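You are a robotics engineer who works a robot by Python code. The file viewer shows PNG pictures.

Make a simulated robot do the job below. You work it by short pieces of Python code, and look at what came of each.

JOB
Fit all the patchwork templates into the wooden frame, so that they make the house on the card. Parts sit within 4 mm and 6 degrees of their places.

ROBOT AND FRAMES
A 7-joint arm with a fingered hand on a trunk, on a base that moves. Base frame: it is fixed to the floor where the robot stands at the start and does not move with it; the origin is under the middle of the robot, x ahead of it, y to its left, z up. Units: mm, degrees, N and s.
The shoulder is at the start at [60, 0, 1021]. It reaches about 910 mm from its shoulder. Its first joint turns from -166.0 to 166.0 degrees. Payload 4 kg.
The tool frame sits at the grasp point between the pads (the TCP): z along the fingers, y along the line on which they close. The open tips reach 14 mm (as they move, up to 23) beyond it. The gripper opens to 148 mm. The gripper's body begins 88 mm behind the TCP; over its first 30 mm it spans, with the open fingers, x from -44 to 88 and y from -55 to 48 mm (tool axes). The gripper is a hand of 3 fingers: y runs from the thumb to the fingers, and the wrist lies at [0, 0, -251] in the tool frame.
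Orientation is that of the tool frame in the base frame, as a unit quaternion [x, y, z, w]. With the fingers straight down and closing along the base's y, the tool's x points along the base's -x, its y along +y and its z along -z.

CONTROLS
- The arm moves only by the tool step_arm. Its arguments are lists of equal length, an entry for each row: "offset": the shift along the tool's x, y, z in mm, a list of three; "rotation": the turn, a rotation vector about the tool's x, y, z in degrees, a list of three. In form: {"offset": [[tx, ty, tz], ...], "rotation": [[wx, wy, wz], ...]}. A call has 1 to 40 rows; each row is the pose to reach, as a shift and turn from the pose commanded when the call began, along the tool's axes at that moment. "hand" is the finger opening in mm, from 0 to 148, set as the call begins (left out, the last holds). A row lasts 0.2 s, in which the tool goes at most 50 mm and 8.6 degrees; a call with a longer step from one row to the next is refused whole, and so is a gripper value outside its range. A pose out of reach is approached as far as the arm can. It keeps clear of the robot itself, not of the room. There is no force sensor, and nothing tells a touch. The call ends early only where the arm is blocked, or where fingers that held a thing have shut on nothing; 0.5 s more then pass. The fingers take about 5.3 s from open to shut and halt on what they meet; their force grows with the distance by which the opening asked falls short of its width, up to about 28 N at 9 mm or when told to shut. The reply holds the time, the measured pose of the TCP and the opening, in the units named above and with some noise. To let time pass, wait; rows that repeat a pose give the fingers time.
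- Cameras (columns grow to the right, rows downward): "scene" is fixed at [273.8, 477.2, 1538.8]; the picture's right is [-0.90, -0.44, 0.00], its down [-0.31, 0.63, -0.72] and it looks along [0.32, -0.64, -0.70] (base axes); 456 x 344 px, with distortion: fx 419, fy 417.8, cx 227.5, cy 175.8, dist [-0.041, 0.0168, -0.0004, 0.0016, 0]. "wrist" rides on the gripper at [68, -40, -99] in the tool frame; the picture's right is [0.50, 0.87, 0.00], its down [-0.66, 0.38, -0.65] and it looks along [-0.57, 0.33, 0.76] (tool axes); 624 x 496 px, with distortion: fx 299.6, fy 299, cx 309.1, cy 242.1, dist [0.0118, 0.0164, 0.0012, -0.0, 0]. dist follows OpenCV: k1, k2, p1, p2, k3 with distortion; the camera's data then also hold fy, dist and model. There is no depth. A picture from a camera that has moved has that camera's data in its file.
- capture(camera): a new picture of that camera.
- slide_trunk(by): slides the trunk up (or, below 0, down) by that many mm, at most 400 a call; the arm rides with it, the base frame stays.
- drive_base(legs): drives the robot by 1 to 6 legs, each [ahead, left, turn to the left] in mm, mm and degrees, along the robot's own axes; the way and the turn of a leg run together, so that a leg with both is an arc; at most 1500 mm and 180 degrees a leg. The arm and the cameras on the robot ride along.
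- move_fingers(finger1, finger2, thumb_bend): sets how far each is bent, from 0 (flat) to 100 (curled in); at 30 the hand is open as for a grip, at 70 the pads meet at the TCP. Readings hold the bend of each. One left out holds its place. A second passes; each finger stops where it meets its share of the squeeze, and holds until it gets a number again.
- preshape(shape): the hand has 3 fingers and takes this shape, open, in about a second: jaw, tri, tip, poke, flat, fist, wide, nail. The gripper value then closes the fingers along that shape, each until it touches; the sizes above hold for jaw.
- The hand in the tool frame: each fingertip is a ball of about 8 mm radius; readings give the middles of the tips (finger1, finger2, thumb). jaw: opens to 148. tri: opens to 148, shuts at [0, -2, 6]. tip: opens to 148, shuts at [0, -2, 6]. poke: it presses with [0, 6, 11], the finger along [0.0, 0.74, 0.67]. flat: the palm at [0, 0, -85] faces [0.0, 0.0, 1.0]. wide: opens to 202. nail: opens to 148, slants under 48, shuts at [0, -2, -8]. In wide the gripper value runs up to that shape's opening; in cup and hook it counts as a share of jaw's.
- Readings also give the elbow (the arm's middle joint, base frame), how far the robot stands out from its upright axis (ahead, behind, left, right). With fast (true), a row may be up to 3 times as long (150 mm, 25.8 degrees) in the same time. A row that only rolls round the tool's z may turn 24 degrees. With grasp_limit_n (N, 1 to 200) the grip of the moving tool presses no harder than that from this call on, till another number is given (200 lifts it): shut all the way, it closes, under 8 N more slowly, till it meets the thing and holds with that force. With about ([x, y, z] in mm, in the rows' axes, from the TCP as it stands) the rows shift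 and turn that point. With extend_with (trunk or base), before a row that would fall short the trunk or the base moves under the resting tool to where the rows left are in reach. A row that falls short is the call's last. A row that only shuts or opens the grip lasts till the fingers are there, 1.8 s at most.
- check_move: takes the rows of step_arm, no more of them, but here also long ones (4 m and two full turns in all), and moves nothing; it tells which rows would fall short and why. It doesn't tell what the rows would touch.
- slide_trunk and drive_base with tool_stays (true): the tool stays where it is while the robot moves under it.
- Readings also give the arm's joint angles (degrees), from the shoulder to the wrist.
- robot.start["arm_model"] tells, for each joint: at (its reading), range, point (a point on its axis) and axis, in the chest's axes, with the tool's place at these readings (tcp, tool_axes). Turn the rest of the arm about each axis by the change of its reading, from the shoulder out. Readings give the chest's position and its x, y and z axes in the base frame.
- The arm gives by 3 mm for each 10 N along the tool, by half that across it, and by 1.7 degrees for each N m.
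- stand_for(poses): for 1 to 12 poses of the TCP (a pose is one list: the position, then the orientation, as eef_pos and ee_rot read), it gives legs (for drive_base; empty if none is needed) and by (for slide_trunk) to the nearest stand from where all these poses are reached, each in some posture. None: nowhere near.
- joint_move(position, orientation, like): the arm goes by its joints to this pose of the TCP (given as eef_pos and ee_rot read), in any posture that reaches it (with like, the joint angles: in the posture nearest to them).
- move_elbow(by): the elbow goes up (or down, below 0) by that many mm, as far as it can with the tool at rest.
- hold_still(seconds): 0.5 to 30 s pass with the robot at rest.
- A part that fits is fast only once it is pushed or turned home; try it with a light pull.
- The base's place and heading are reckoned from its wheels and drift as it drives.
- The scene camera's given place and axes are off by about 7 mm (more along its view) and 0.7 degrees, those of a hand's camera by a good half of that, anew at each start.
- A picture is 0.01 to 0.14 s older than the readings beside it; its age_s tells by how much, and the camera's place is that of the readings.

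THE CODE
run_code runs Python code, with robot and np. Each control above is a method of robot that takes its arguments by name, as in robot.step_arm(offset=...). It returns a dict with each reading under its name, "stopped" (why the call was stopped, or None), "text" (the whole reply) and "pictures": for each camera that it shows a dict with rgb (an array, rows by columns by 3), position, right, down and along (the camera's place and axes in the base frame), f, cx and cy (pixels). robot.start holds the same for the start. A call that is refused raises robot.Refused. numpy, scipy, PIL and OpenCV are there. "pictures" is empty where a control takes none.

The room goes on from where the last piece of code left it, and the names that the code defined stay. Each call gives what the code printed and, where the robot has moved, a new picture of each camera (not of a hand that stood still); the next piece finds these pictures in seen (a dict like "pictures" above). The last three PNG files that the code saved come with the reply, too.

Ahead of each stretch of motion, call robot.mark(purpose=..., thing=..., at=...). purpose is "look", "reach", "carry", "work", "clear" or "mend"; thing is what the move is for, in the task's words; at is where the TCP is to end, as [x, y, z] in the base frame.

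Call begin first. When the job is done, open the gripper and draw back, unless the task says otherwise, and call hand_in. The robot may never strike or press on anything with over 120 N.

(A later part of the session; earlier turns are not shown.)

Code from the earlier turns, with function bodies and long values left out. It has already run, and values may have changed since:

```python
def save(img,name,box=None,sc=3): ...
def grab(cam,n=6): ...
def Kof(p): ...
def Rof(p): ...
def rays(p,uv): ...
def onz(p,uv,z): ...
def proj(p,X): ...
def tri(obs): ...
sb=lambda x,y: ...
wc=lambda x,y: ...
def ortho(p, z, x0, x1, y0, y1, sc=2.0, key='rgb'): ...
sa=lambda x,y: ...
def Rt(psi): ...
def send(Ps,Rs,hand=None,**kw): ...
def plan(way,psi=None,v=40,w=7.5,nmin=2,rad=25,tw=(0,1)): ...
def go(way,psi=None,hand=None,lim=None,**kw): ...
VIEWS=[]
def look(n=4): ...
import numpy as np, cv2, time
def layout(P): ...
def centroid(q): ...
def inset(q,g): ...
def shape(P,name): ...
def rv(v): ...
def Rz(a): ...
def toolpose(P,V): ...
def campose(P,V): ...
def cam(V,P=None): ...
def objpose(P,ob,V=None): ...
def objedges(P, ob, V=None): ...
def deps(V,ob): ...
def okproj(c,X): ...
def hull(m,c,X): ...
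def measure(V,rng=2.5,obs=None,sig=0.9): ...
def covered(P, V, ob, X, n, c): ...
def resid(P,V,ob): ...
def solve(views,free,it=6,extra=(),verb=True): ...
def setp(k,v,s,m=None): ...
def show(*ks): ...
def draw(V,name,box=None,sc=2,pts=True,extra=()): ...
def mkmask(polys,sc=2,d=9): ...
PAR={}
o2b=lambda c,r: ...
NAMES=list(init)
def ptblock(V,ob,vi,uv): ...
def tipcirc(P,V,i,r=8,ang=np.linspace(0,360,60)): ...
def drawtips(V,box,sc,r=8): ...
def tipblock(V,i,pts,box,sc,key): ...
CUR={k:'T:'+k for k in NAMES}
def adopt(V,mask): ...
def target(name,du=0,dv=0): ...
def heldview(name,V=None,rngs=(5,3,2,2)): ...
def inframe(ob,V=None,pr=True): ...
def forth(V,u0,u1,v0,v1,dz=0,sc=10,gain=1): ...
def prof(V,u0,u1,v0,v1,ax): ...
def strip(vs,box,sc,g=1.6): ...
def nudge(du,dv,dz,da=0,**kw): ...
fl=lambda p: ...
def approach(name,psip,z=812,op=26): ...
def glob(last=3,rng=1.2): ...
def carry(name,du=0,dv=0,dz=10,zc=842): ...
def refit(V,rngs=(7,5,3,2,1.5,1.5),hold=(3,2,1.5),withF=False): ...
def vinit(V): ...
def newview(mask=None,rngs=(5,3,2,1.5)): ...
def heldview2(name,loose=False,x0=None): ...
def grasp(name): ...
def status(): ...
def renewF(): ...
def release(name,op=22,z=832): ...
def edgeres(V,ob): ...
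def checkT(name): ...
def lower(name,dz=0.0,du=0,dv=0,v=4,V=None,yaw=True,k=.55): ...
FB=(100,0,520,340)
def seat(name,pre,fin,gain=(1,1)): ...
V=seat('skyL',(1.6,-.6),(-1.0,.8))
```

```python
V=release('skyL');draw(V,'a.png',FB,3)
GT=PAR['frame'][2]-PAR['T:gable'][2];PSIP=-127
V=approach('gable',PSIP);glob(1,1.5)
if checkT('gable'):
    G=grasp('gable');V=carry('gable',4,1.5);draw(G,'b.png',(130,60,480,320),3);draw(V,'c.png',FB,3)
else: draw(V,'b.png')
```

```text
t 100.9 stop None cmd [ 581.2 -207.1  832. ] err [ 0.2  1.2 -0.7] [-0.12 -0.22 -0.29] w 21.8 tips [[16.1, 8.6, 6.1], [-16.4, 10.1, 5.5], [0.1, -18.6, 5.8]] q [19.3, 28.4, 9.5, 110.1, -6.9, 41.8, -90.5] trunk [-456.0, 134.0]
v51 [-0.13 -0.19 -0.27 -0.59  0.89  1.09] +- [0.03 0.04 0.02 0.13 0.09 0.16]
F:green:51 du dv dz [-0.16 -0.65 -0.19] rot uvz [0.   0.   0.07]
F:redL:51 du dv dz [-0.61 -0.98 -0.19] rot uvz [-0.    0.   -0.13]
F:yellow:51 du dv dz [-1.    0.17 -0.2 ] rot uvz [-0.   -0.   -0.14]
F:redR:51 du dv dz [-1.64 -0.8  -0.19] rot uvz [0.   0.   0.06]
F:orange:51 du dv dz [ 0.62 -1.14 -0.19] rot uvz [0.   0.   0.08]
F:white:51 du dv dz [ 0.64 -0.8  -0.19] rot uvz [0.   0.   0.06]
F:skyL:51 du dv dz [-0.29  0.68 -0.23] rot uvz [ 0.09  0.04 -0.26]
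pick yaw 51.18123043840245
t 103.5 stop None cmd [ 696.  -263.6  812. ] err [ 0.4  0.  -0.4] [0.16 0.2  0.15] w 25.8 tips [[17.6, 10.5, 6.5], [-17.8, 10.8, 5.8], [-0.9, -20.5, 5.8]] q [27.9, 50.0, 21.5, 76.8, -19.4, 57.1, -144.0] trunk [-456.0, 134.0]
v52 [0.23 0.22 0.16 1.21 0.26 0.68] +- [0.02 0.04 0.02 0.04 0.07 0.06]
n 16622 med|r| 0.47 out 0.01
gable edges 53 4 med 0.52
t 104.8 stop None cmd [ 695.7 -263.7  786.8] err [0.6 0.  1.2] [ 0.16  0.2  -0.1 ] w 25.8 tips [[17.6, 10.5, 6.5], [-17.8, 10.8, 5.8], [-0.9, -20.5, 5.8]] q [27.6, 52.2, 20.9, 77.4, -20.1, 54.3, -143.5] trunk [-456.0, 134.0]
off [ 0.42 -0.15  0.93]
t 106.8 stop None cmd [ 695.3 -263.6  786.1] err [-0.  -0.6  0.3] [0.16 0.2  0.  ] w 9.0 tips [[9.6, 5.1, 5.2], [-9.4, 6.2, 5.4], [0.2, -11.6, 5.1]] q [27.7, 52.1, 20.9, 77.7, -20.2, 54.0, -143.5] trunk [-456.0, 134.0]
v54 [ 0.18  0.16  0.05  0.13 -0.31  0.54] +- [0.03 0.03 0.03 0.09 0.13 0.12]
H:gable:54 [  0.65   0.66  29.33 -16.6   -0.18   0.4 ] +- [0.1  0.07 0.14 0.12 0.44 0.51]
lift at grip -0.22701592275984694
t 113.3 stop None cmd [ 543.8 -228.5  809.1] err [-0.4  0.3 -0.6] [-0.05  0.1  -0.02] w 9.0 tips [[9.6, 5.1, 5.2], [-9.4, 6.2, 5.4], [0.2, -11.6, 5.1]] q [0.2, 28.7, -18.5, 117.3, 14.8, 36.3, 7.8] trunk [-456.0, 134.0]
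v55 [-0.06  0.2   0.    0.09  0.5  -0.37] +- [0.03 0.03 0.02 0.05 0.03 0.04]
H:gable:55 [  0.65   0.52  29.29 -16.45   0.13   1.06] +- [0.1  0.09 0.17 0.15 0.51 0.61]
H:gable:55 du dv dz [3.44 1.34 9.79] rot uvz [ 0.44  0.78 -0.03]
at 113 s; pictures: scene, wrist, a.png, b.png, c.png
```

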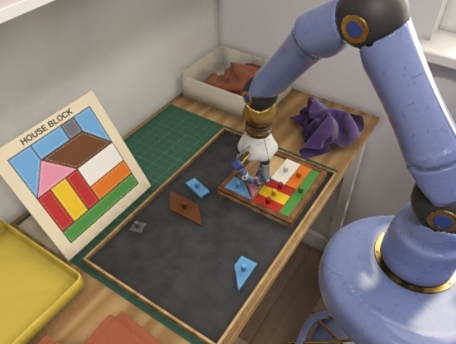

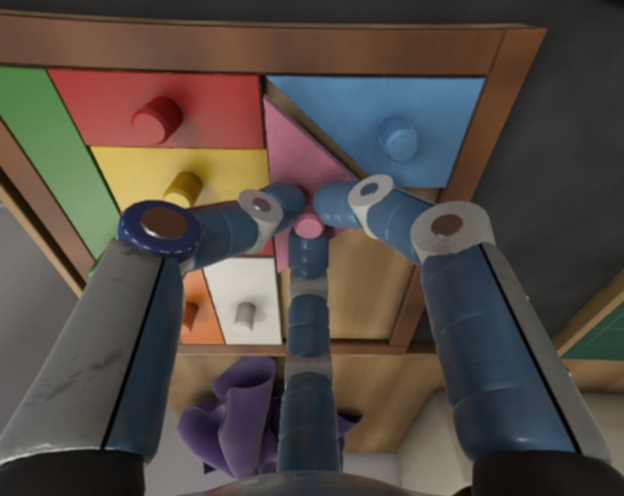

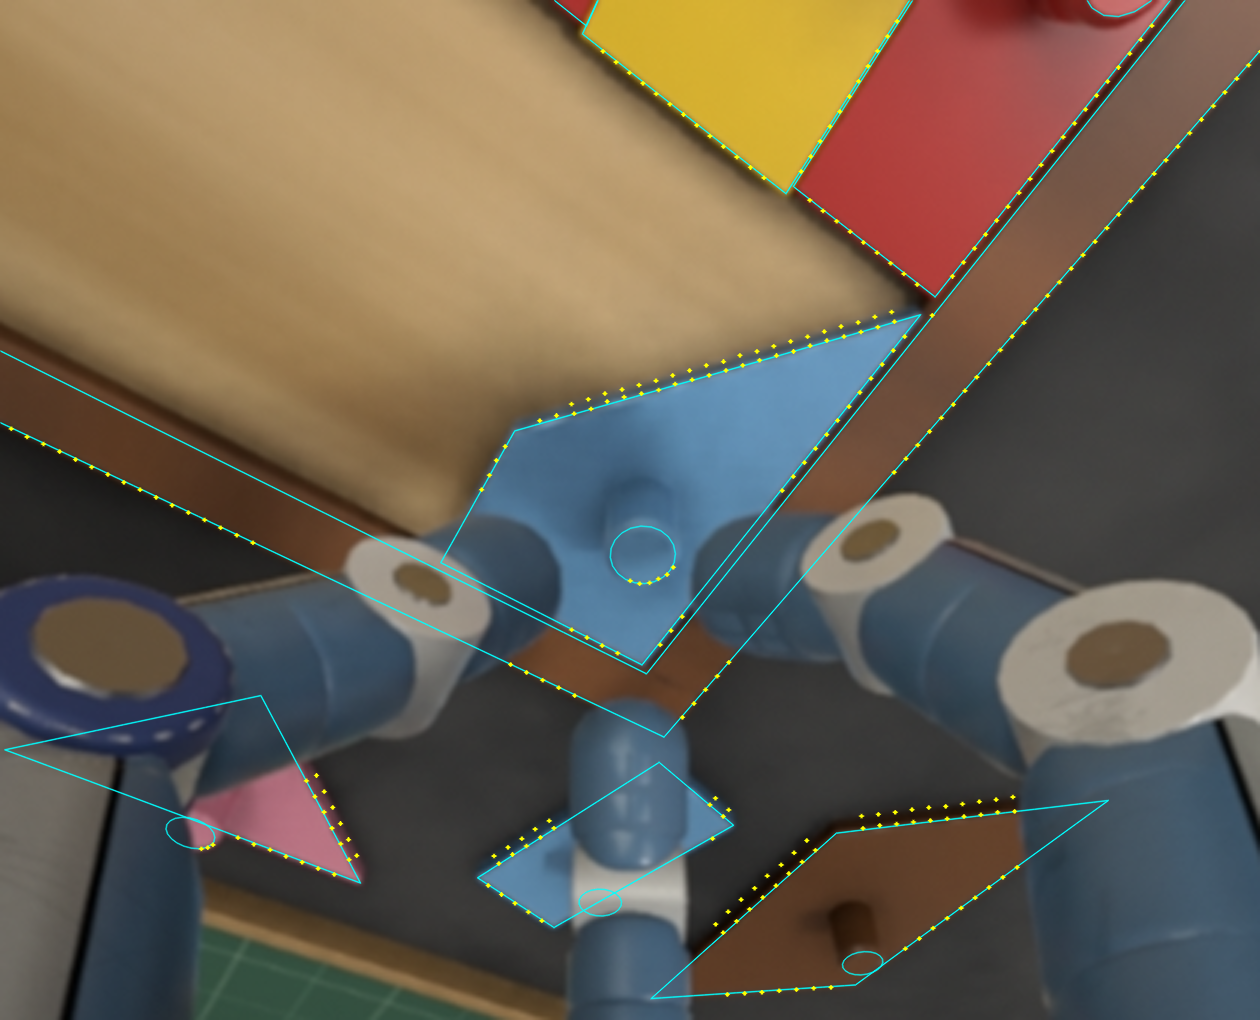

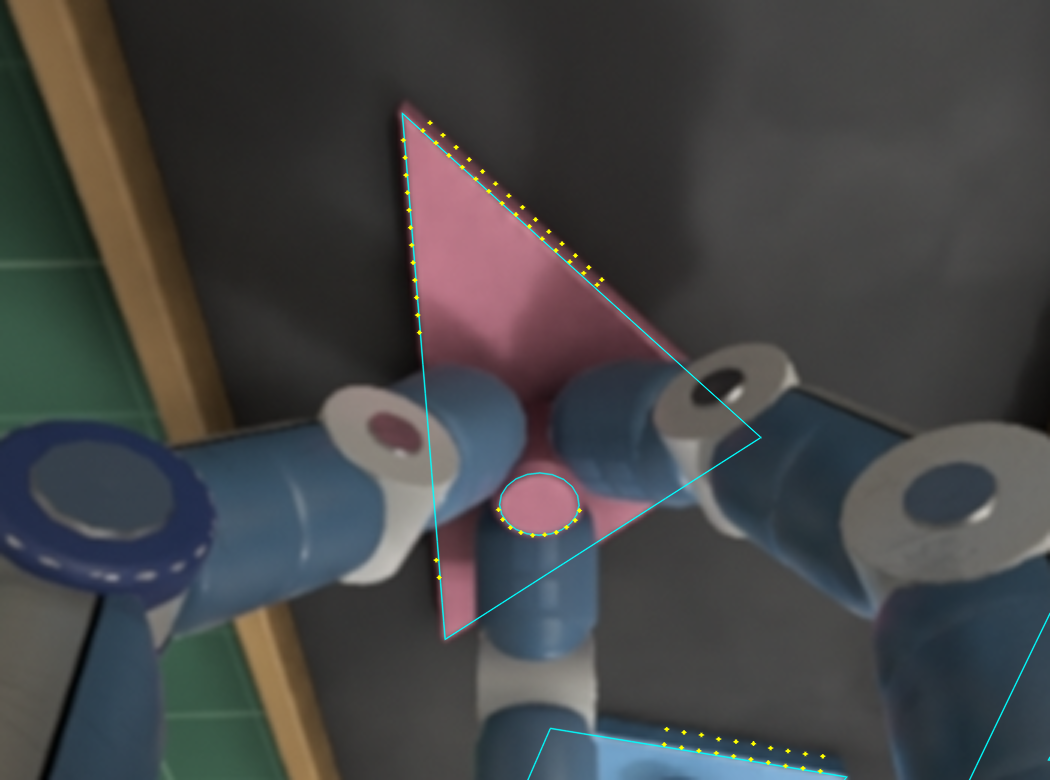

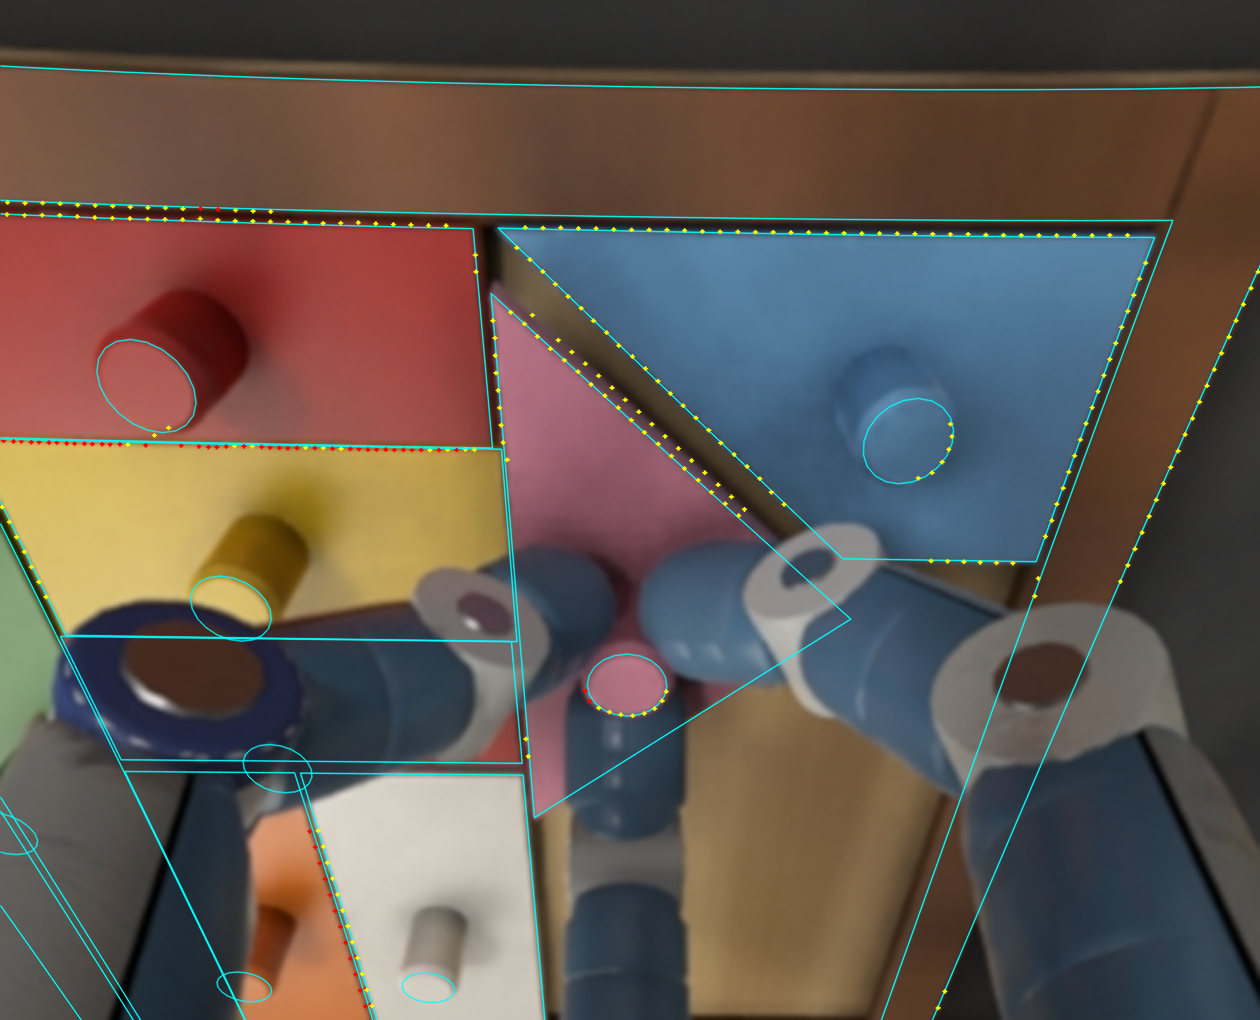

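```python
V=seat('gable',(3.2,1.4),(-.8,-2.0));draw(V,'a.png',FB,3);
```

```text
t 114.3 stop None cmd [ 544.  -228.   799.6] err [ 0.2 -0.4  0.4] [-0.1  0.2  0.1] w 9.1 tips [[9.9, 6.0, 5.1], [-10.2, 4.6, 4.5], [0.2, -11.6, 5.1]] q [0.5, 29.7, -17.9, 117.6, 15.4, 35.0, 7.4] trunk [-456.0, 134.0]
v56 [-0.08  0.23 -0.03 -0.32  1.05  0.59] +- [0.03 0.04 0.02 0.06 0.02 0.05]
H:gable:56 [  0.81   0.45  28.79 -16.47   0.12   0.65] +- [0.12 0.08 0.14 0.15 0.49 0.76]
H:gable:56 du dv dz [2.52 0.9  1.17] rot uvz [ 0.2   0.4  -0.53]
t 115.1 stop None cmd [ 541.6 -224.4  798.1] err [-0.2  0.1  1. ] [-0.15  0.05  0.09] w 9.1 tips [[9.9, 6.0, 5.1], [-11.3, 5.5, 5.0], [0.2, -11.6, 5.1]] q [0.1, 29.6, -17.8, 118.3, 15.3, 34.3, 7.4] trunk [-456.0, 134.0]
v57 [-0.14  0.14 -0.06  0.25  1.15  0.58] +- [0.02 0.05 0.02 0.08 0.03 0.05]
H:gable:57 [  0.55   0.39  28.55 -16.49  -0.28   2.17] +- [0.11 0.09 0.15 0.15 0.48 0.63]
H:gable:57 du dv dz [-1.21 -1.33 -0.33] rot uvz [ 0.68  1.89 -0.38]
at 115 s; pictures: scene, wrist, a.png
```

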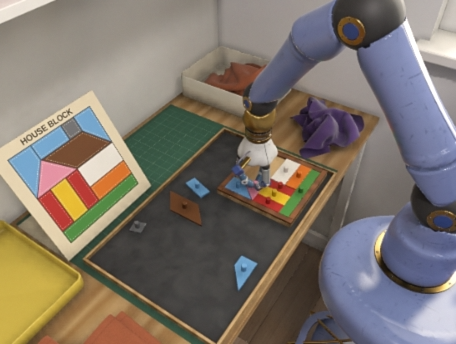

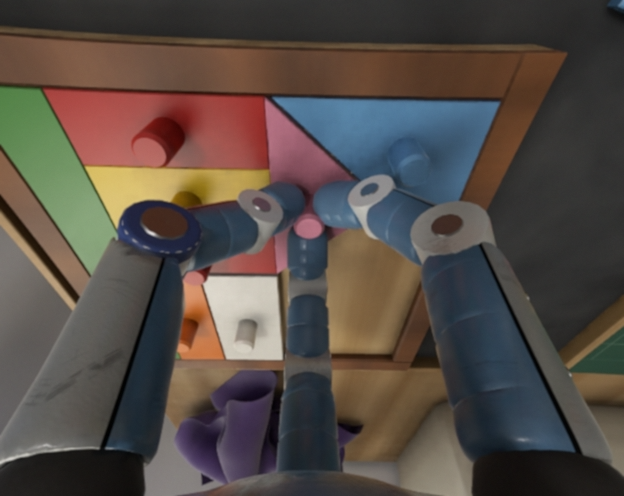

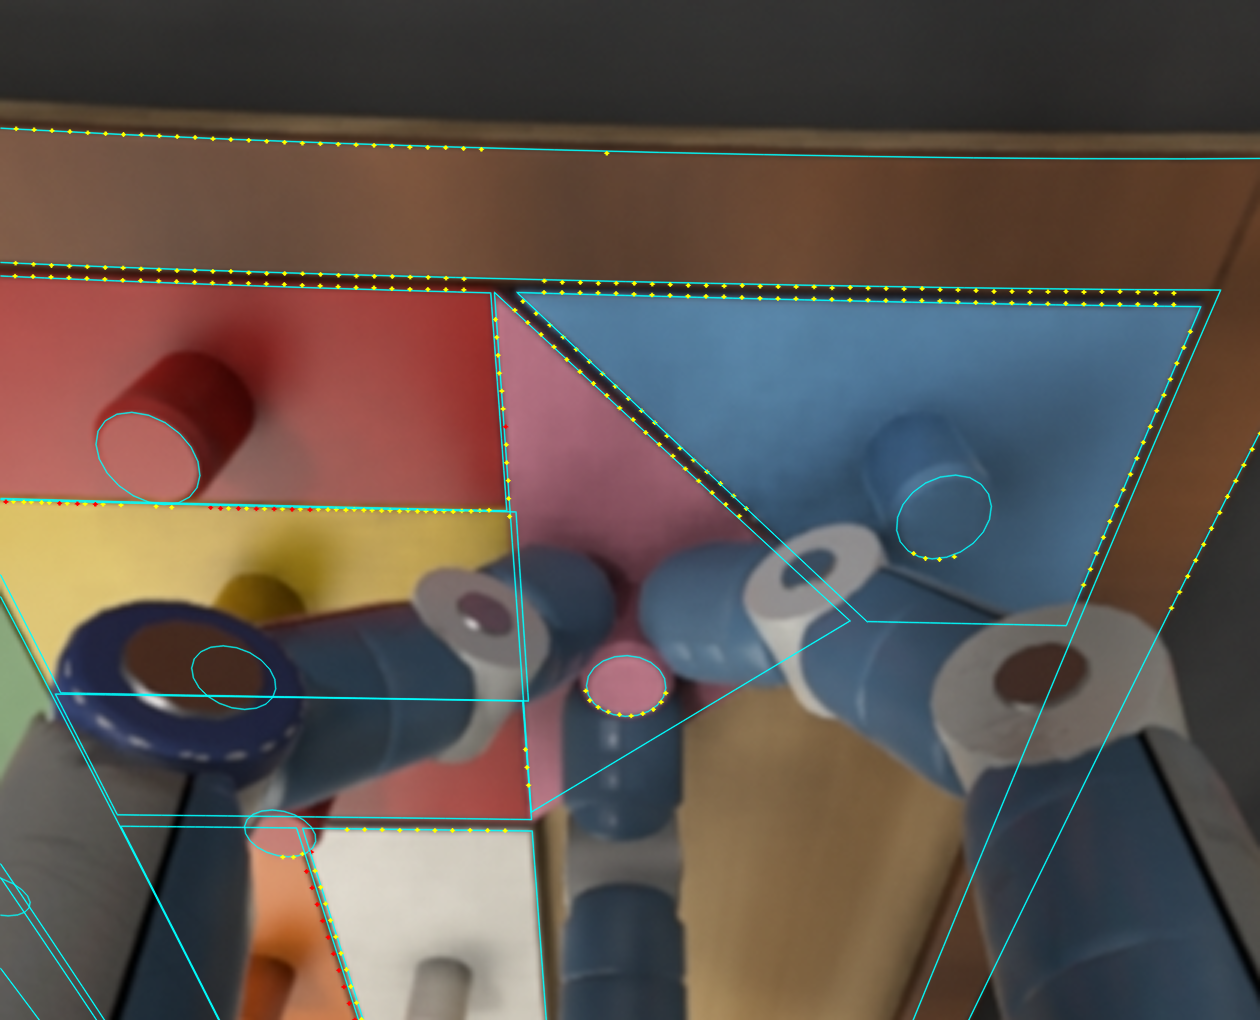

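```python
V=release('gable');draw(V,'a.png',FB,3)
PSIP=-187
V=approach('roof',PSIP);glob(1,1.5);checkT('roof');draw(V,'b.png')
edgeres(V,'T:roof');edgeres(VIEWS[24],'T:roof');show('lay','mount')
# free line fits to check the corner angles
for W in (V,VIEWS[24]):
    o=W['obs']['T:roof'];X=onz(cam(W),o[3],PAR['zt'][0])[:,:2];x=PAR['T:roof'];X=(X-x[:2])@Rz(x[2])[:2,:2]
    print([(e,round(float(np.degrees(np.arctan(np.polyfit(*X[o[0]==e].T,1)[0]))),1)) for e in range(4) if (o[0]==e).sum()>4])
```

```text
t 117.3 stop None cmd [ 541.6 -224.4  832. ] err [0.  1.3 0.2] [-0.15  0.05  0.09] w 21.6 tips [[16.4, 9.8, 6.4], [-16.5, 9.7, 5.7], [0.4, -18.0, 5.5]] q [-1.4, 25.2, -19.6, 117.5, 12.8, 39.4, 9.4] trunk [-456.0, 134.0]
v58 [-0.13  0.2   0.13  0.24  0.37  1.17] +- [0.04 0.06 0.03 0.12 0.11 0.05]
F:green:58 du dv dz [-0.27 -1.88 -0.13] rot uvz [ 0.02 -0.03  0.01]
F:redL:58 du dv dz [-0.14 -0.99 -0.03] rot uvz [-0.01 -0.11 -0.06]
F:yellow:58 du dv dz [-0.53 -0.7  -0.18] rot uvz [0.01 0.01 0.  ]
F:redR:58 du dv dz [-1.4  -0.94 -0.17] rot uvz [ 0.01 -0.   -0.08]
F:orange:58 du dv dz [ 0.94 -1.67 -0.15] rot uvz [ 0.02 -0.03  0.06]
F:white:58 du dv dz [ 1.27 -0.78 -0.24] rot uvz [0.04 0.08 0.25]
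F:gable:58 du dv dz [-0.76 -1.16 -0.26] rot uvz [ 0.3  -0.02 -0.06]
F:skyL:58 du dv dz [-0.29  0.64 -0.22] rot uvz [ 0.05  0.01 -0.04]
pick yaw -96.48921065263092
t 119.3 stop None cmd [673.8 -94.3 812. ] err [-0.1  0.9  1.5] [0.09 0.08 0.  ] w 25.9 tips [[19.3, 11.1, 6.0], [-18.0, 10.8, 5.1], [0.4, -20.9, 6.6]] q [-9.4, 41.9, -9.4, 89.5, 8.3, 49.4, 3.4] trunk [-456.0, 134.0]
v59 [-0.12  0.11  0.01 -0.89  1.72  1.25] +- [0.04 0.04 0.02 0.06 0.04 0.05]
n 18968 med|r| 0.48 out 0.01
roof edges 105 4 med 0.49
59 T:roof [(0, 17, -0.08), (1, 3, -0.31), (2, 36, -0.11), (3, 20, -0.18)]
24 T:roof [(2, 32, -0.04), (3, 16, -0.01)]
lay [179.89  28.19  61.85  89.89  44.96 110.01 140.15  25.94  57.8   99.83 149.84] +- [0.04 0.03 0.04 0.04 0.04 0.07 0.06 0.02 0.03 0.04 0.05]
mount [ 0.26  0.21  0.02 -5.28  3.4   3.7 ] +- [0.02 0.02 0.02 0.1  0.09 0.07]
[(0, -0.0), (2, 0.1), (3, -48.1)]
[(2, 0.0), (3, -48.3)]
at 119 s; pictures: scene, wrist, a.png, b.png
```

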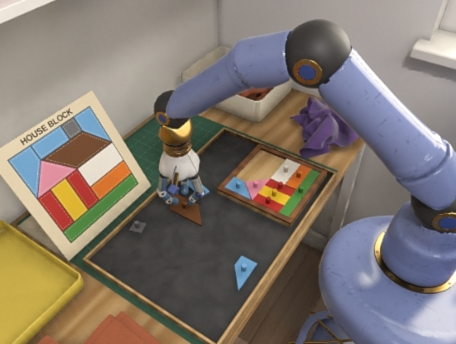

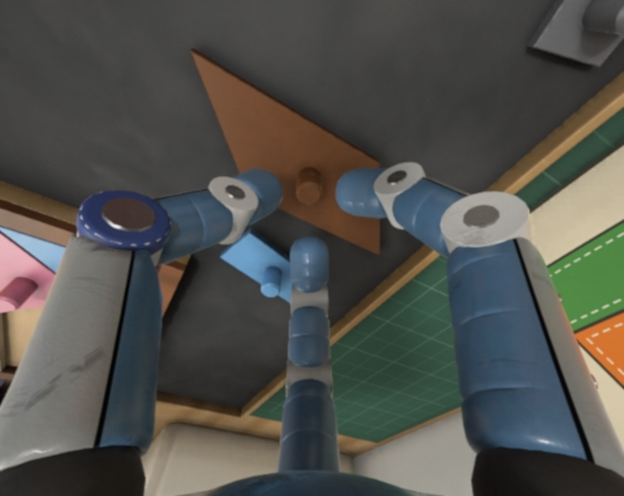

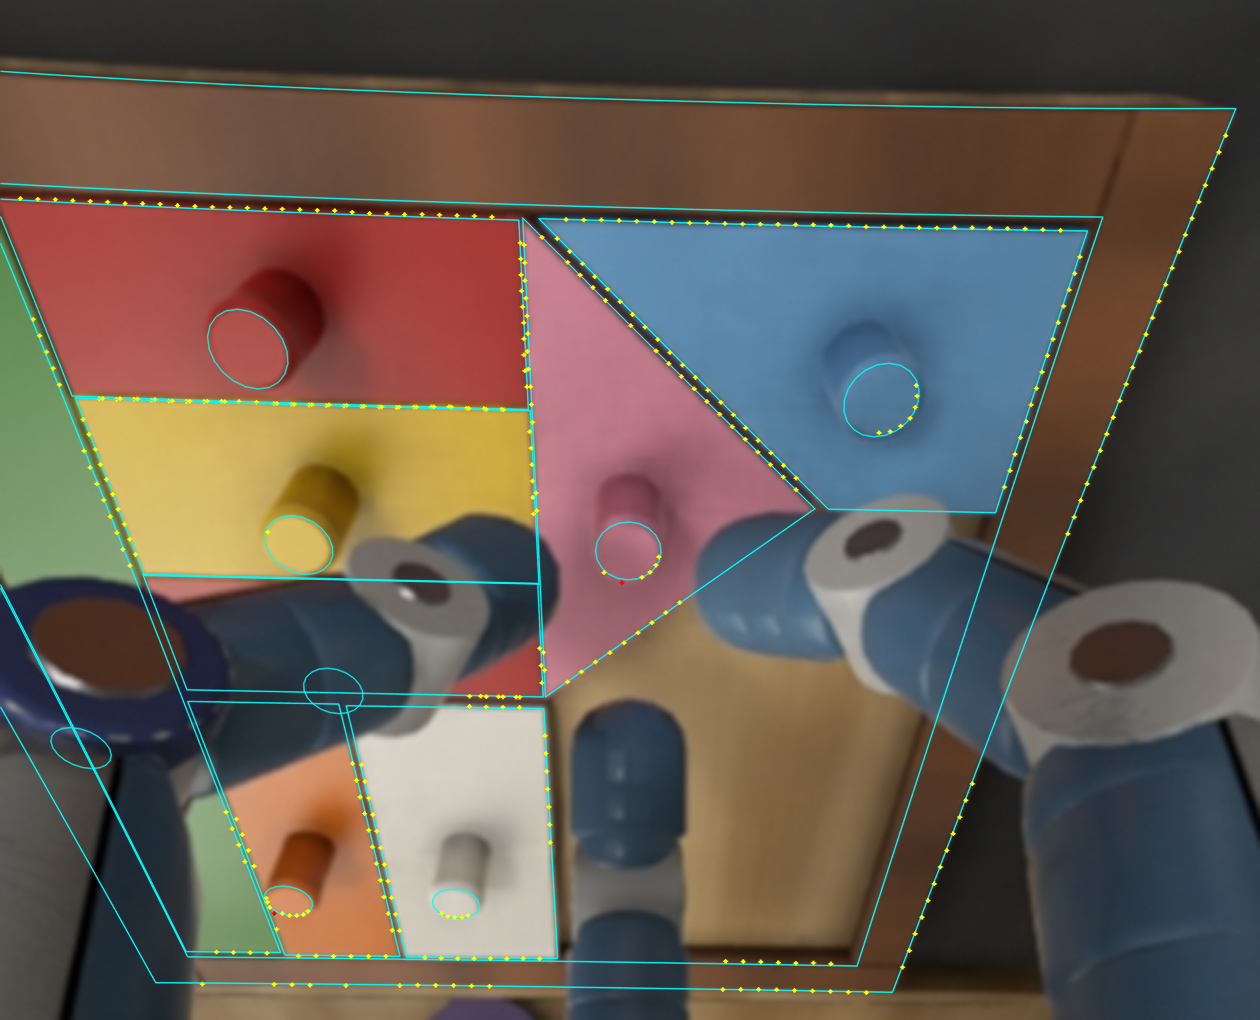

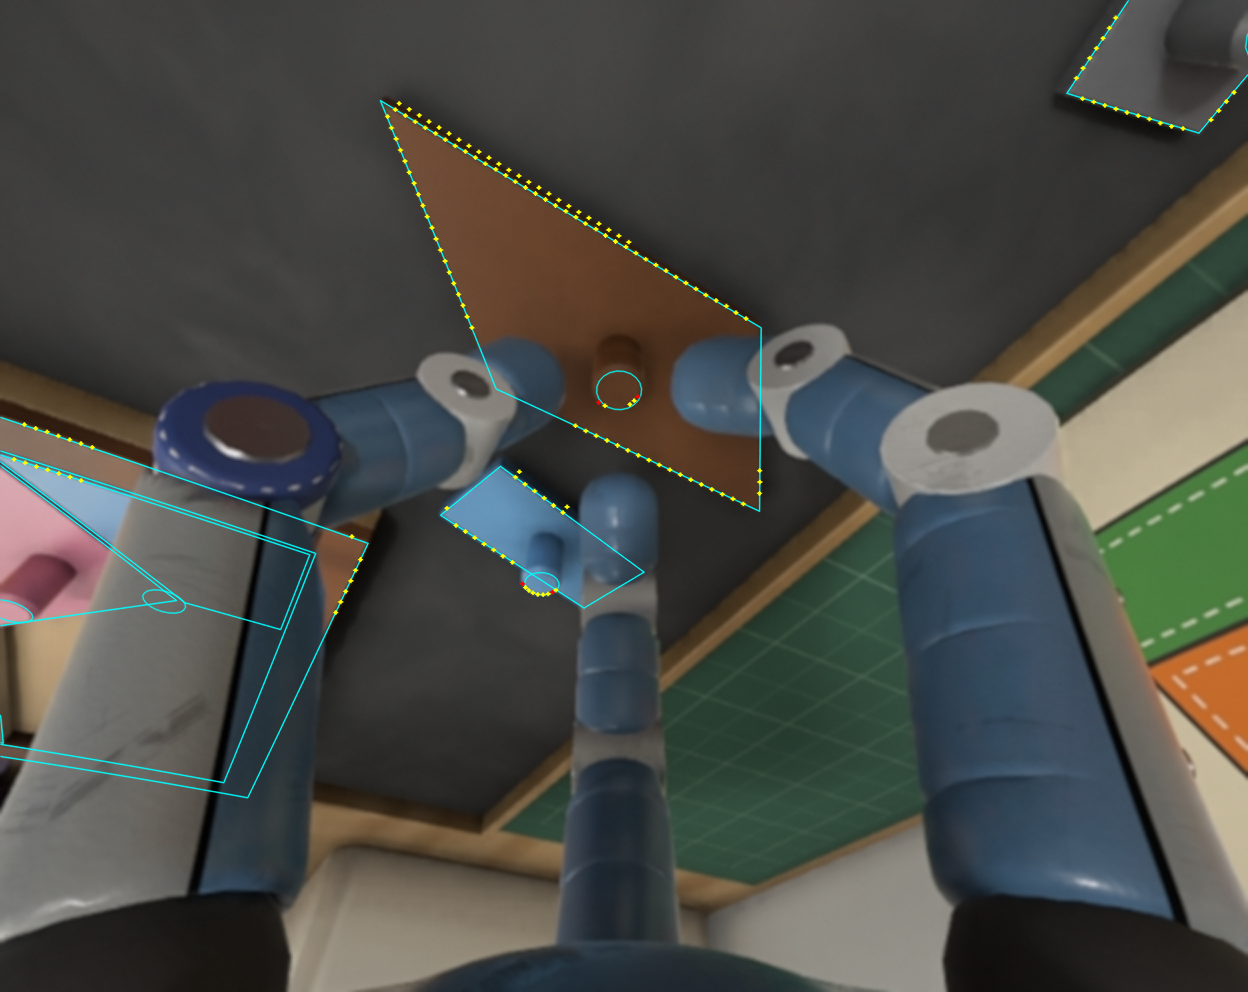

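```python
def fpoly(ob,V=None):
    Rf,tf=objpose(PAR,'frame');A,B,D=objedges(PAR,ob,V);n=len(shape(PAR,ob.split(':')[1])[0]);return ((A[:n]-tf)@Rf)[:,:2]
def sep(a,b):
    best=-1e9
    for p,q in((a,b),(b,a)):
        d=np.roll(p,-1,0)-p;n=np.c_[d[:,1],-d[:,0]]/np.linalg.norm(d,axis=1)[:,None]
        best=max(best,((q@n.T).min(0)-(p*n).sum(1)).max())
    return best
def clear(name,du,dv,bonus=.5,oth=None):
    q,c=shape(PAR,name);q=q+c+[du,dv];oth=oth or {k:fpoly(CUR[k]) for k in NAMES if CUR[k][0]=='F'}
    r={k:sep(q,p) for k,p in oth.items()};r['frame']=90.3+bonus-np.abs(q).max();return r
def bestpre(name):
    oth={k:fpoly(CUR[k]) for k in NAMES if CUR[k][0]=='F'}
    b=max((min(2.2,min(clear(name,u,v,oth=oth).values()))-.02*np.hypot(u,v),u,v) for u in np.arange(-4,4.1,.2) for v in np.arange(-4,4.1,.2))
    print('best',np.round(b,2),{k:round(float(x),1) for k,x in clear(name,*b[1:]).items() if x<6});return b[1:]
status();pre=bestpre('roof')
G=grasp('roof');V=carry('roof',*pre);draw(G,'b.png',(130,40,480,320),3);draw(V,'c.png',FB,3);
```

```text
F:green:58 du dv dz [-0.25 -1.88 -0.13] rot uvz [ 0.02 -0.01  0.02]
F:redL:58 du dv dz [-0.2  -1.03 -0.06] rot uvz [-0.01 -0.09 -0.02]
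F:yellow:58 du dv dz [-0.65 -0.71 -0.18] rot uvz [0.01 0.01 0.01]
F:redR:58 du dv dz [-1.43 -0.96 -0.16] rot uvz [ 0.01 -0.01 -0.1 ]
F:orange:58 du dv dz [ 0.88 -1.67 -0.15] rot uvz [ 0.02 -0.03  0.07]
F:white:58 du dv dz [ 1.25 -0.76 -0.24] rot uvz [0.04 0.09 0.25]
F:gable:58 du dv dz [-0.75 -1.18 -0.27] rot uvz [ 0.3  -0.01 -0.05]
F:skyL:58 du dv dz [-0.3   0.61 -0.16] rot uvz [-0.04  0.06 -0.04]
best [1.47 0.   0.4 ] {'redR': 2.8, 'white': 1.7, 'gable': 2.3, 'skyL': 1.5, 'frame': 1.6}
t 120.8 stop None cmd [674.1 -94.8 786.7] err [0.7 0.4 1.3] [ 0.    0.   -0.08] w 25.6 tips [[19.3, 11.1, 6.0], [-18.0, 10.8, 5.1], [0.4, -20.9, 6.6]] q [-9.0, 44.7, -9.0, 89.6, 8.7, 46.4, 3.1] trunk [-456.0, 134.0]
off [0.6  0.79 0.47]
t 122.6 stop None cmd [673.6 -95.5 786.3] err [-0.1  0.1  0.4] [ 0.    0.   -0.08] w 8.6 tips [[10.2, 6.3, 5.2], [-9.3, 5.9, 4.6], [-0.3, -10.3, 4.7]] q [-8.9, 44.7, -9.0, 89.8, 8.7, 46.2, 3.0] trunk [-456.0, 134.0]
v61 [-0.22 -0.02 -0.02  0.26  1.61  0.25] +- [0.06 0.04 0.04 0.07 0.09 0.06]
H:roof:61 [  0.12   0.17  90.18 -16.64  -0.03  -0.31] +- [0.05 0.06 0.08 0.1  0.19 0.28]
lift at grip -0.3696167837771327
t 126.4 stop None cmd [ 543.5 -294.3  809.2] err [-0.3 -1.3 -0.1] [ 0.11 -0.12 -0.1 ] w 8.5 tips [[10.2, 6.3, 5.2], [-8.8, 5.8, 4.9], [-0.3, -10.3, 4.7]] q [-1.6, 34.3, -32.4, 112.3, 27.5, 41.1, 49.8] trunk [-456.0, 134.0]
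v62 [ 0.28  0.14 -0.05  0.92 -2.06 -0.21] +- [0.03 0.03 0.02 0.02 0.04 0.03]
H:roof:62 [  0.19   0.06  90.4  -16.62   0.18   0.74] +- [0.06 0.06 0.08 0.11 0.18 0.28]
H:roof:62 du dv dz [1.75 1.45 9.81] rot uvz [0.57 0.08 0.16]
at 126 s; pictures: scene, wrist, b.png, c.png
```

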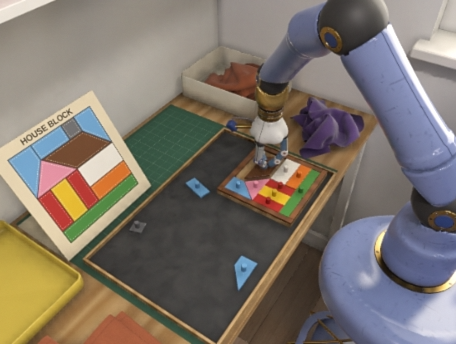

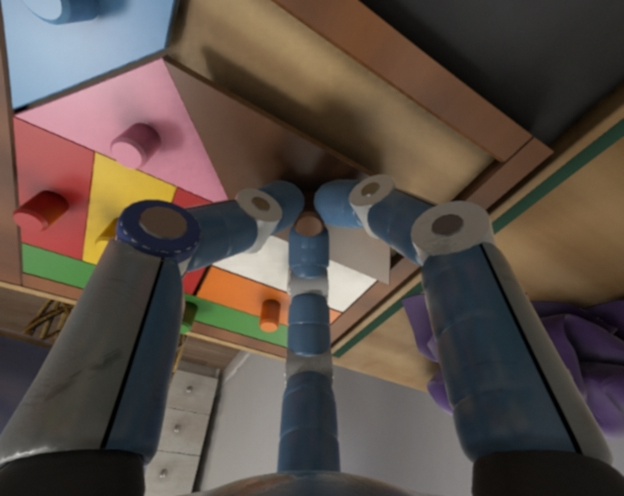

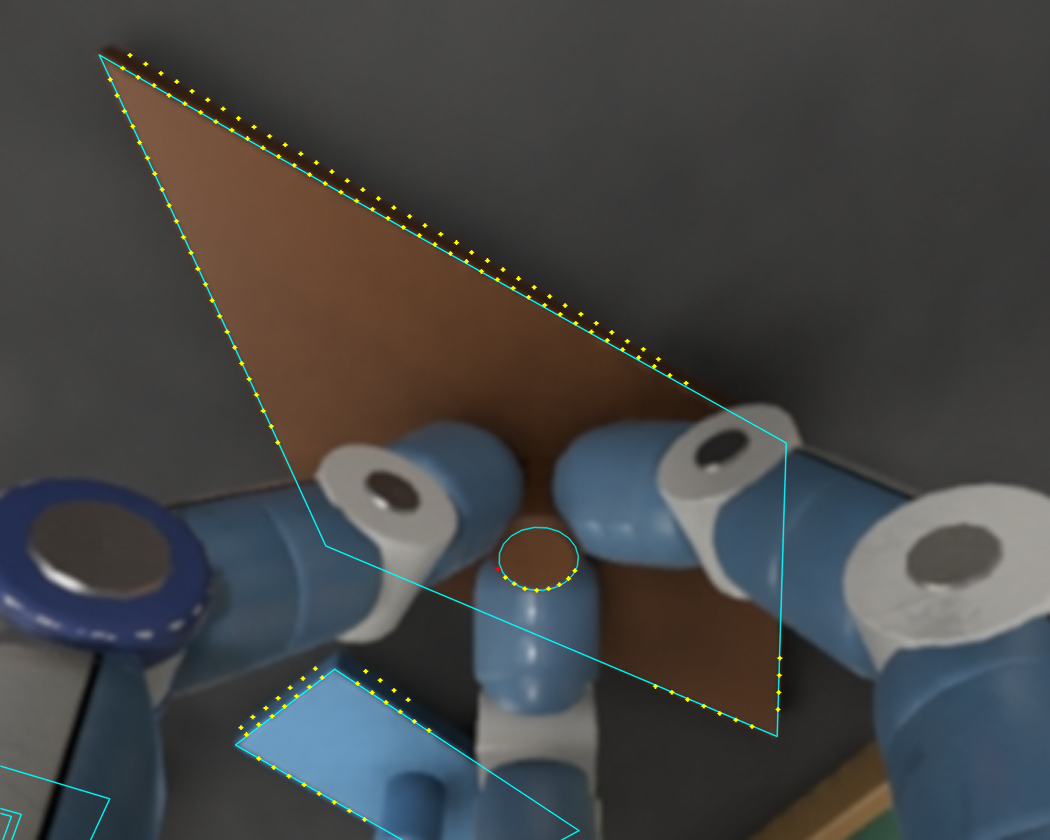

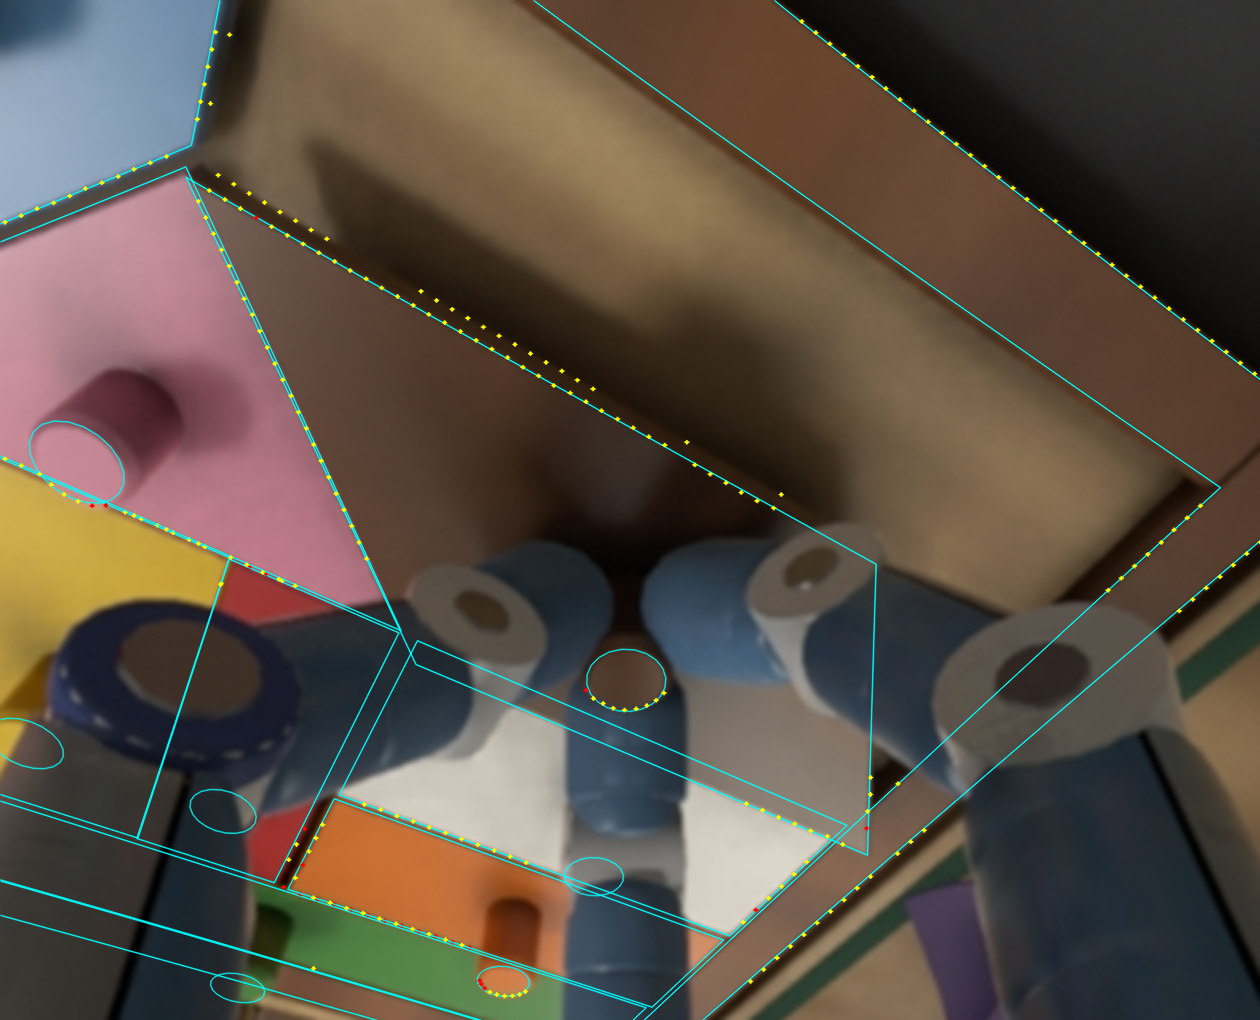

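```python
def fine(name,pre,k=.35):
    lower(name,dz=6.2,du=pre[0],dv=pre[1],k=k);V=heldview2(name);d,e=inframe(CUR[name],V,False)
    print({k:round(float(x),1) for k,x in clear(name,*d[:2]).items() if x<6});return V
def seat(name,pre,fin,gain=(1,1),k=.55):
    lower(name,dz=0.6,du=pre[0],dv=pre[1],k=k,v=3);V=heldview2(name);d,e=inframe(CUR[name],V,False)
    if d[2]>2.4 or np.hypot(e[0],e[1])>3: print('CHECK');return V
    if fin is None: return V
    nudge((fin[0]-d[0])*gain[0],(fin[1]-d[1])*gain[1],min(0.1,-.3-d[2]),da=-e[2]*.8);return heldview2(name)
V=fine('roof',pre)
V=seat('roof',pre,(-1.1,-1.9),k=.3);draw(V,'a.png',FB,3);
```

```text
t 127.3 stop None cmd [ 543.1 -293.2  805.4] err [0.1 0.9 0.5] [ 0.11 -0.12  0.07] w 8.5 tips [[10.2, 6.3, 5.2], [-8.8, 5.8, 4.9], [-0.3, -10.3, 4.7]] q [-1.8, 34.4, -32.1, 112.8, 27.7, 40.5, 49.9] trunk [-456.0, 134.0]
v63 [ 0.26  0.1   0.15  0.98 -0.3   0.73] +- [0.03 0.03 0.02 0.02 0.04 0.03]
H:roof:63 [  0.2    0.03  90.43 -16.66   0.27   0.75] +- [0.06 0.06 0.08 0.11 0.17 0.29]
H:roof:63 du dv dz [-1.12  0.72  6.93] rot uvz [ 0.62 -0.02  0.23]
{'redR': 2.4, 'white': 2.0, 'gable': 1.7, 'skyL': 0.4, 'frame': 2.7}
t 128.5 stop None cmd [ 543.  -294.4  799.2] err [ 0.5 -0.1 -0.4] [ 0.11 -0.01 -0.16] w 8.5 tips [[10.2, 6.3, 5.2], [-8.8, 5.8, 4.9], [-0.3, -10.3, 4.7]] q [-1.1, 35.3, -31.6, 112.9, 28.5, 39.6, 49.5] trunk [-456.0, 134.0]
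v64 [ 0.21  0.11 -0.11  0.29 -0.33 -0.49] +- [0.03 0.03 0.02 0.02 0.04 0.03]
H:roof:64 [  0.22   0.28  91.14 -16.41   1.56  -1.24] +- [0.09 0.06 0.15 0.17 0.35 0.38]
H:roof:64 du dv dz [ 0.42  0.05 -0.25] rot uvz [-1.4  -1.34  0.46]
t 129.4 stop None cmd [ 541.3 -292.6  799.1] err [-0.6  1.2  0.1] [-0.01 -0.11  0.21] w 8.5 tips [[10.2, 6.1, 5.9], [-8.8, 5.8, 4.9], [-0.3, -10.3, 4.7]] q [-1.4, 35.0, -31.6, 113.5, 28.5, 39.2, 49.6] trunk [-456.0, 134.0]
v65 [ 0.17  0.09  0.23  0.62  0.01 -0.39] +- [0.03 0.03 0.01 0.02 0.04 0.03]
H:roof:65 [  0.07  -0.34  90.77 -16.12   0.54  -1.13] +- [0.08 0.07 0.11 0.13 0.25 0.32]
H:roof:65 du dv dz [-2.08 -1.45  0.1 ] rot uvz [-1.24 -0.36  0.06]
at 129 s; pictures: scene, wrist, a.png
```

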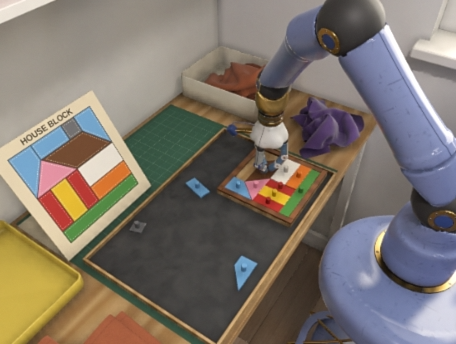

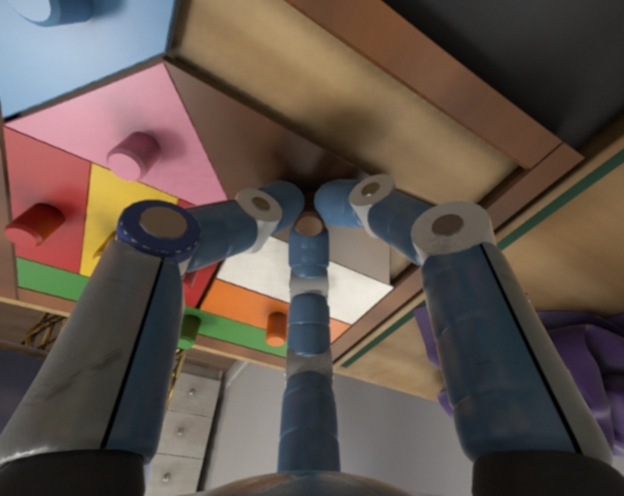

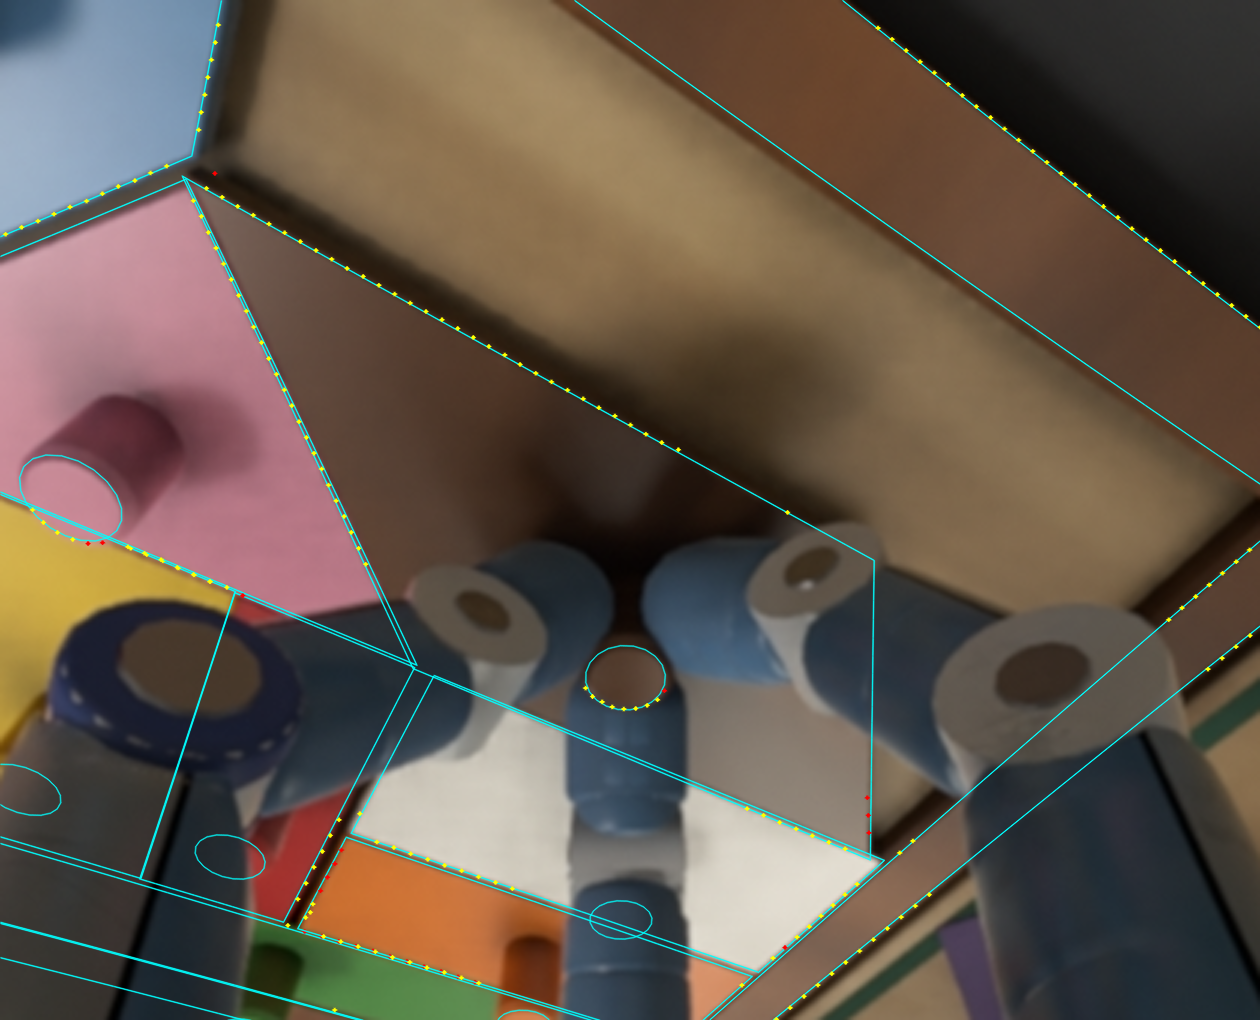

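```python
V=release('roof');draw(V,'a.png',(0,0,624,400),2)
PSIP=-97
V=approach('skyR',PSIP);glob(1,1.5);status();pre=bestpre('skyR')
if checkT('skyR'):
    G=grasp('skyR');V=carry('skyR',*pre,dz=8);draw(G,'b.png',(130,40,480,320),3);draw(V,'c.png',FB,3)
else: draw(V,'b.png')
```

```text
t 131.6 stop None cmd [ 541.3 -292.6  832. ] err [ 0.8  0.6 -1. ] [ 0.11 -0.01  0.21] w 21.2 tips [[15.8, 11.0, 5.4], [-15.6, 8.8, 5.9], [-0.1, -19.2, 5.7]] q [-3.7, 31.2, -34.3, 112.6, 25.2, 43.6, 52.4] trunk [-456.0, 134.0]
v66 [ 0.26 -0.04  0.28  0.97  0.85  0.04] +- [0.07 0.04 0.02 0.04 0.14 0.04]
F:green:66 du dv dz [-0.18 -1.08 -0.27] rot uvz [0.01 0.08 0.08]
F:redL:66 du dv dz [-0.5  -0.65 -0.15] rot uvz [-0.    0.03 -0.1 ]
F:yellow:66 du dv dz [-1.07 -0.82 -0.17] rot uvz [ 0.   -0.   -0.05]
F:redR:66 du dv dz [-1.65 -1.01 -0.14] rot uvz [-0.08 -0.02  0.01]
F:orange:66 du dv dz [ 1.05 -1.38 -0.25] rot uvz [-0.    0.03  0.11]
F:white:66 du dv dz [ 0.61 -1.68 -0.22] rot uvz [ 0.09 -0.01 -0.11]
F:gable:66 du dv dz [-0.87 -2.16 -0.29] rot uvz [ 0.15 -0.08 -0.26]
F:roof:66 du dv dz [-2.3  -1.72  0.23] rot uvz [-0.75 -0.07 -0.26]
F:skyL:66 du dv dz [-0.47  0.76 -0.26] rot uvz [ 0.05 -0.07  0.04]
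pick yaw -185.62246144190374
t 134.2 stop None cmd [469.    4.9 812. ] err [2.8 1.7 1.2] [ 0.    0.   -0.11] w 25.5 tips [[17.4, 11.4, 6.1], [-18.6, 10.0, 5.3], [-0.3, -21.8, 5.4]] q [-48.4, 22.3, -29.9, 130.5, 21.0, 31.6, 98.1] trunk [-456.0, 134.0]
v67 [ 0.   -0.01 -0.16  3.14  2.42  1.27] +- [0.05 0.08 0.04 0.12 0.11 0.2 ]
n 21473 med|r| 0.49 out 0.01
F:green:66 du dv dz [-0.19 -1.27 -0.37] rot uvz [0.   0.11 0.15]
F:redL:66 du dv dz [-0.5  -0.67 -0.17] rot uvz [-0.02  0.01 -0.07]
F:yellow:66 du dv dz [-1.1  -0.69 -0.19] rot uvz [ 0.02 -0.02 -0.01]
F:redR:66 du dv dz [-1.69 -0.98 -0.2 ] rot uvz [-0.05 -0.02  0.04]
F:orange:66 du dv dz [ 1.02 -1.4  -0.29] rot uvz [-0.    0.03  0.14]
F:white:66 du dv dz [ 0.62 -1.73 -0.27] rot uvz [ 0.09 -0.02 -0.11]
F:gable:66 du dv dz [-0.85 -2.2  -0.35] rot uvz [ 0.15 -0.08 -0.3 ]
F:roof:66 du dv dz [-2.28 -1.77  0.17] rot uvz [-0.77 -0.07 -0.27]
F:skyL:66 du dv dz [-0.46  0.71 -0.3 ] rot uvz [ 0.04 -0.06  0.  ]
best [ 2.09 -1.   -1.  ] {'white': 2.1, 'roof': 2.1, 'frame': 2.2}
skyR edges 52 3 med 0.46
t 135.6 stop None cmd [468.    4.2 786.8] err [ 1.5  0.8 -0.1] [ 0.    0.   -0.11] w 25.2 tips [[17.4, 11.4, 6.1], [-18.6, 10.0, 5.3], [-0.3, -21.8, 5.4]] q [-45.1, 25.9, -26.4, 131.5, 25.0, 27.2, 94.3] trunk [-456.0, 134.0]
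off [0.49 0.25 0.18]
t 137.4 stop None cmd [468.    4.2 786.8] err [ 1.2  1.  -0.1] [ 0.    0.   -0.11] w 8.5 tips [[9.4, 5.0, 4.9], [-10.6, 6.1, 5.4], [0.0, -10.6, 5.3]] q [-45.1, 25.9, -26.3, 131.5, 25.1, 27.1, 94.2] trunk [-456.0, 134.0]
v69 [ 0.03  0.01 -0.11  0.93  0.67 -0.17] +- [0.08 0.09 0.08 0.33 0.54 0.38]
H:skyR:69 [ -0.04   0.36   0.65 -16.64  -0.07   0.39] +- [0.12 0.08 0.23 0.12 0.23 0.49]
lift at grip -0.4158478347824257
t 141.2 stop None cmd [ 560.7 -345.6  807.3] err [-1.2  2.1 -0.2] [ 0.1   0.24 -0.14] w 8.5 tips [[9.4, 5.0, 4.9], [-10.6, 6.1, 5.4], [0.0, -10.6, 5.3]] q [16.3, 36.0, -16.7, 103.7, 14.5, 42.7, -32.9] trunk [-456.0, 134.0]
v70 [ 0.12  0.26 -0.05 -0.93  1.   -0.14] +- [0.06 0.06 0.04 0.04 0.07 0.05]
H:skyR:70 [ -0.04   0.     0.39 -16.22  -0.02  -0.16] +- [0.13 0.08 0.25 0.15 0.26 0.55]
H:skyR:70 du dv dz [-1.9  -2.48  8.29] rot uvz [-0.29 -0.07 -0.31]
at 141 s; pictures: scene, wrist, a.png, b.png, c.png
```

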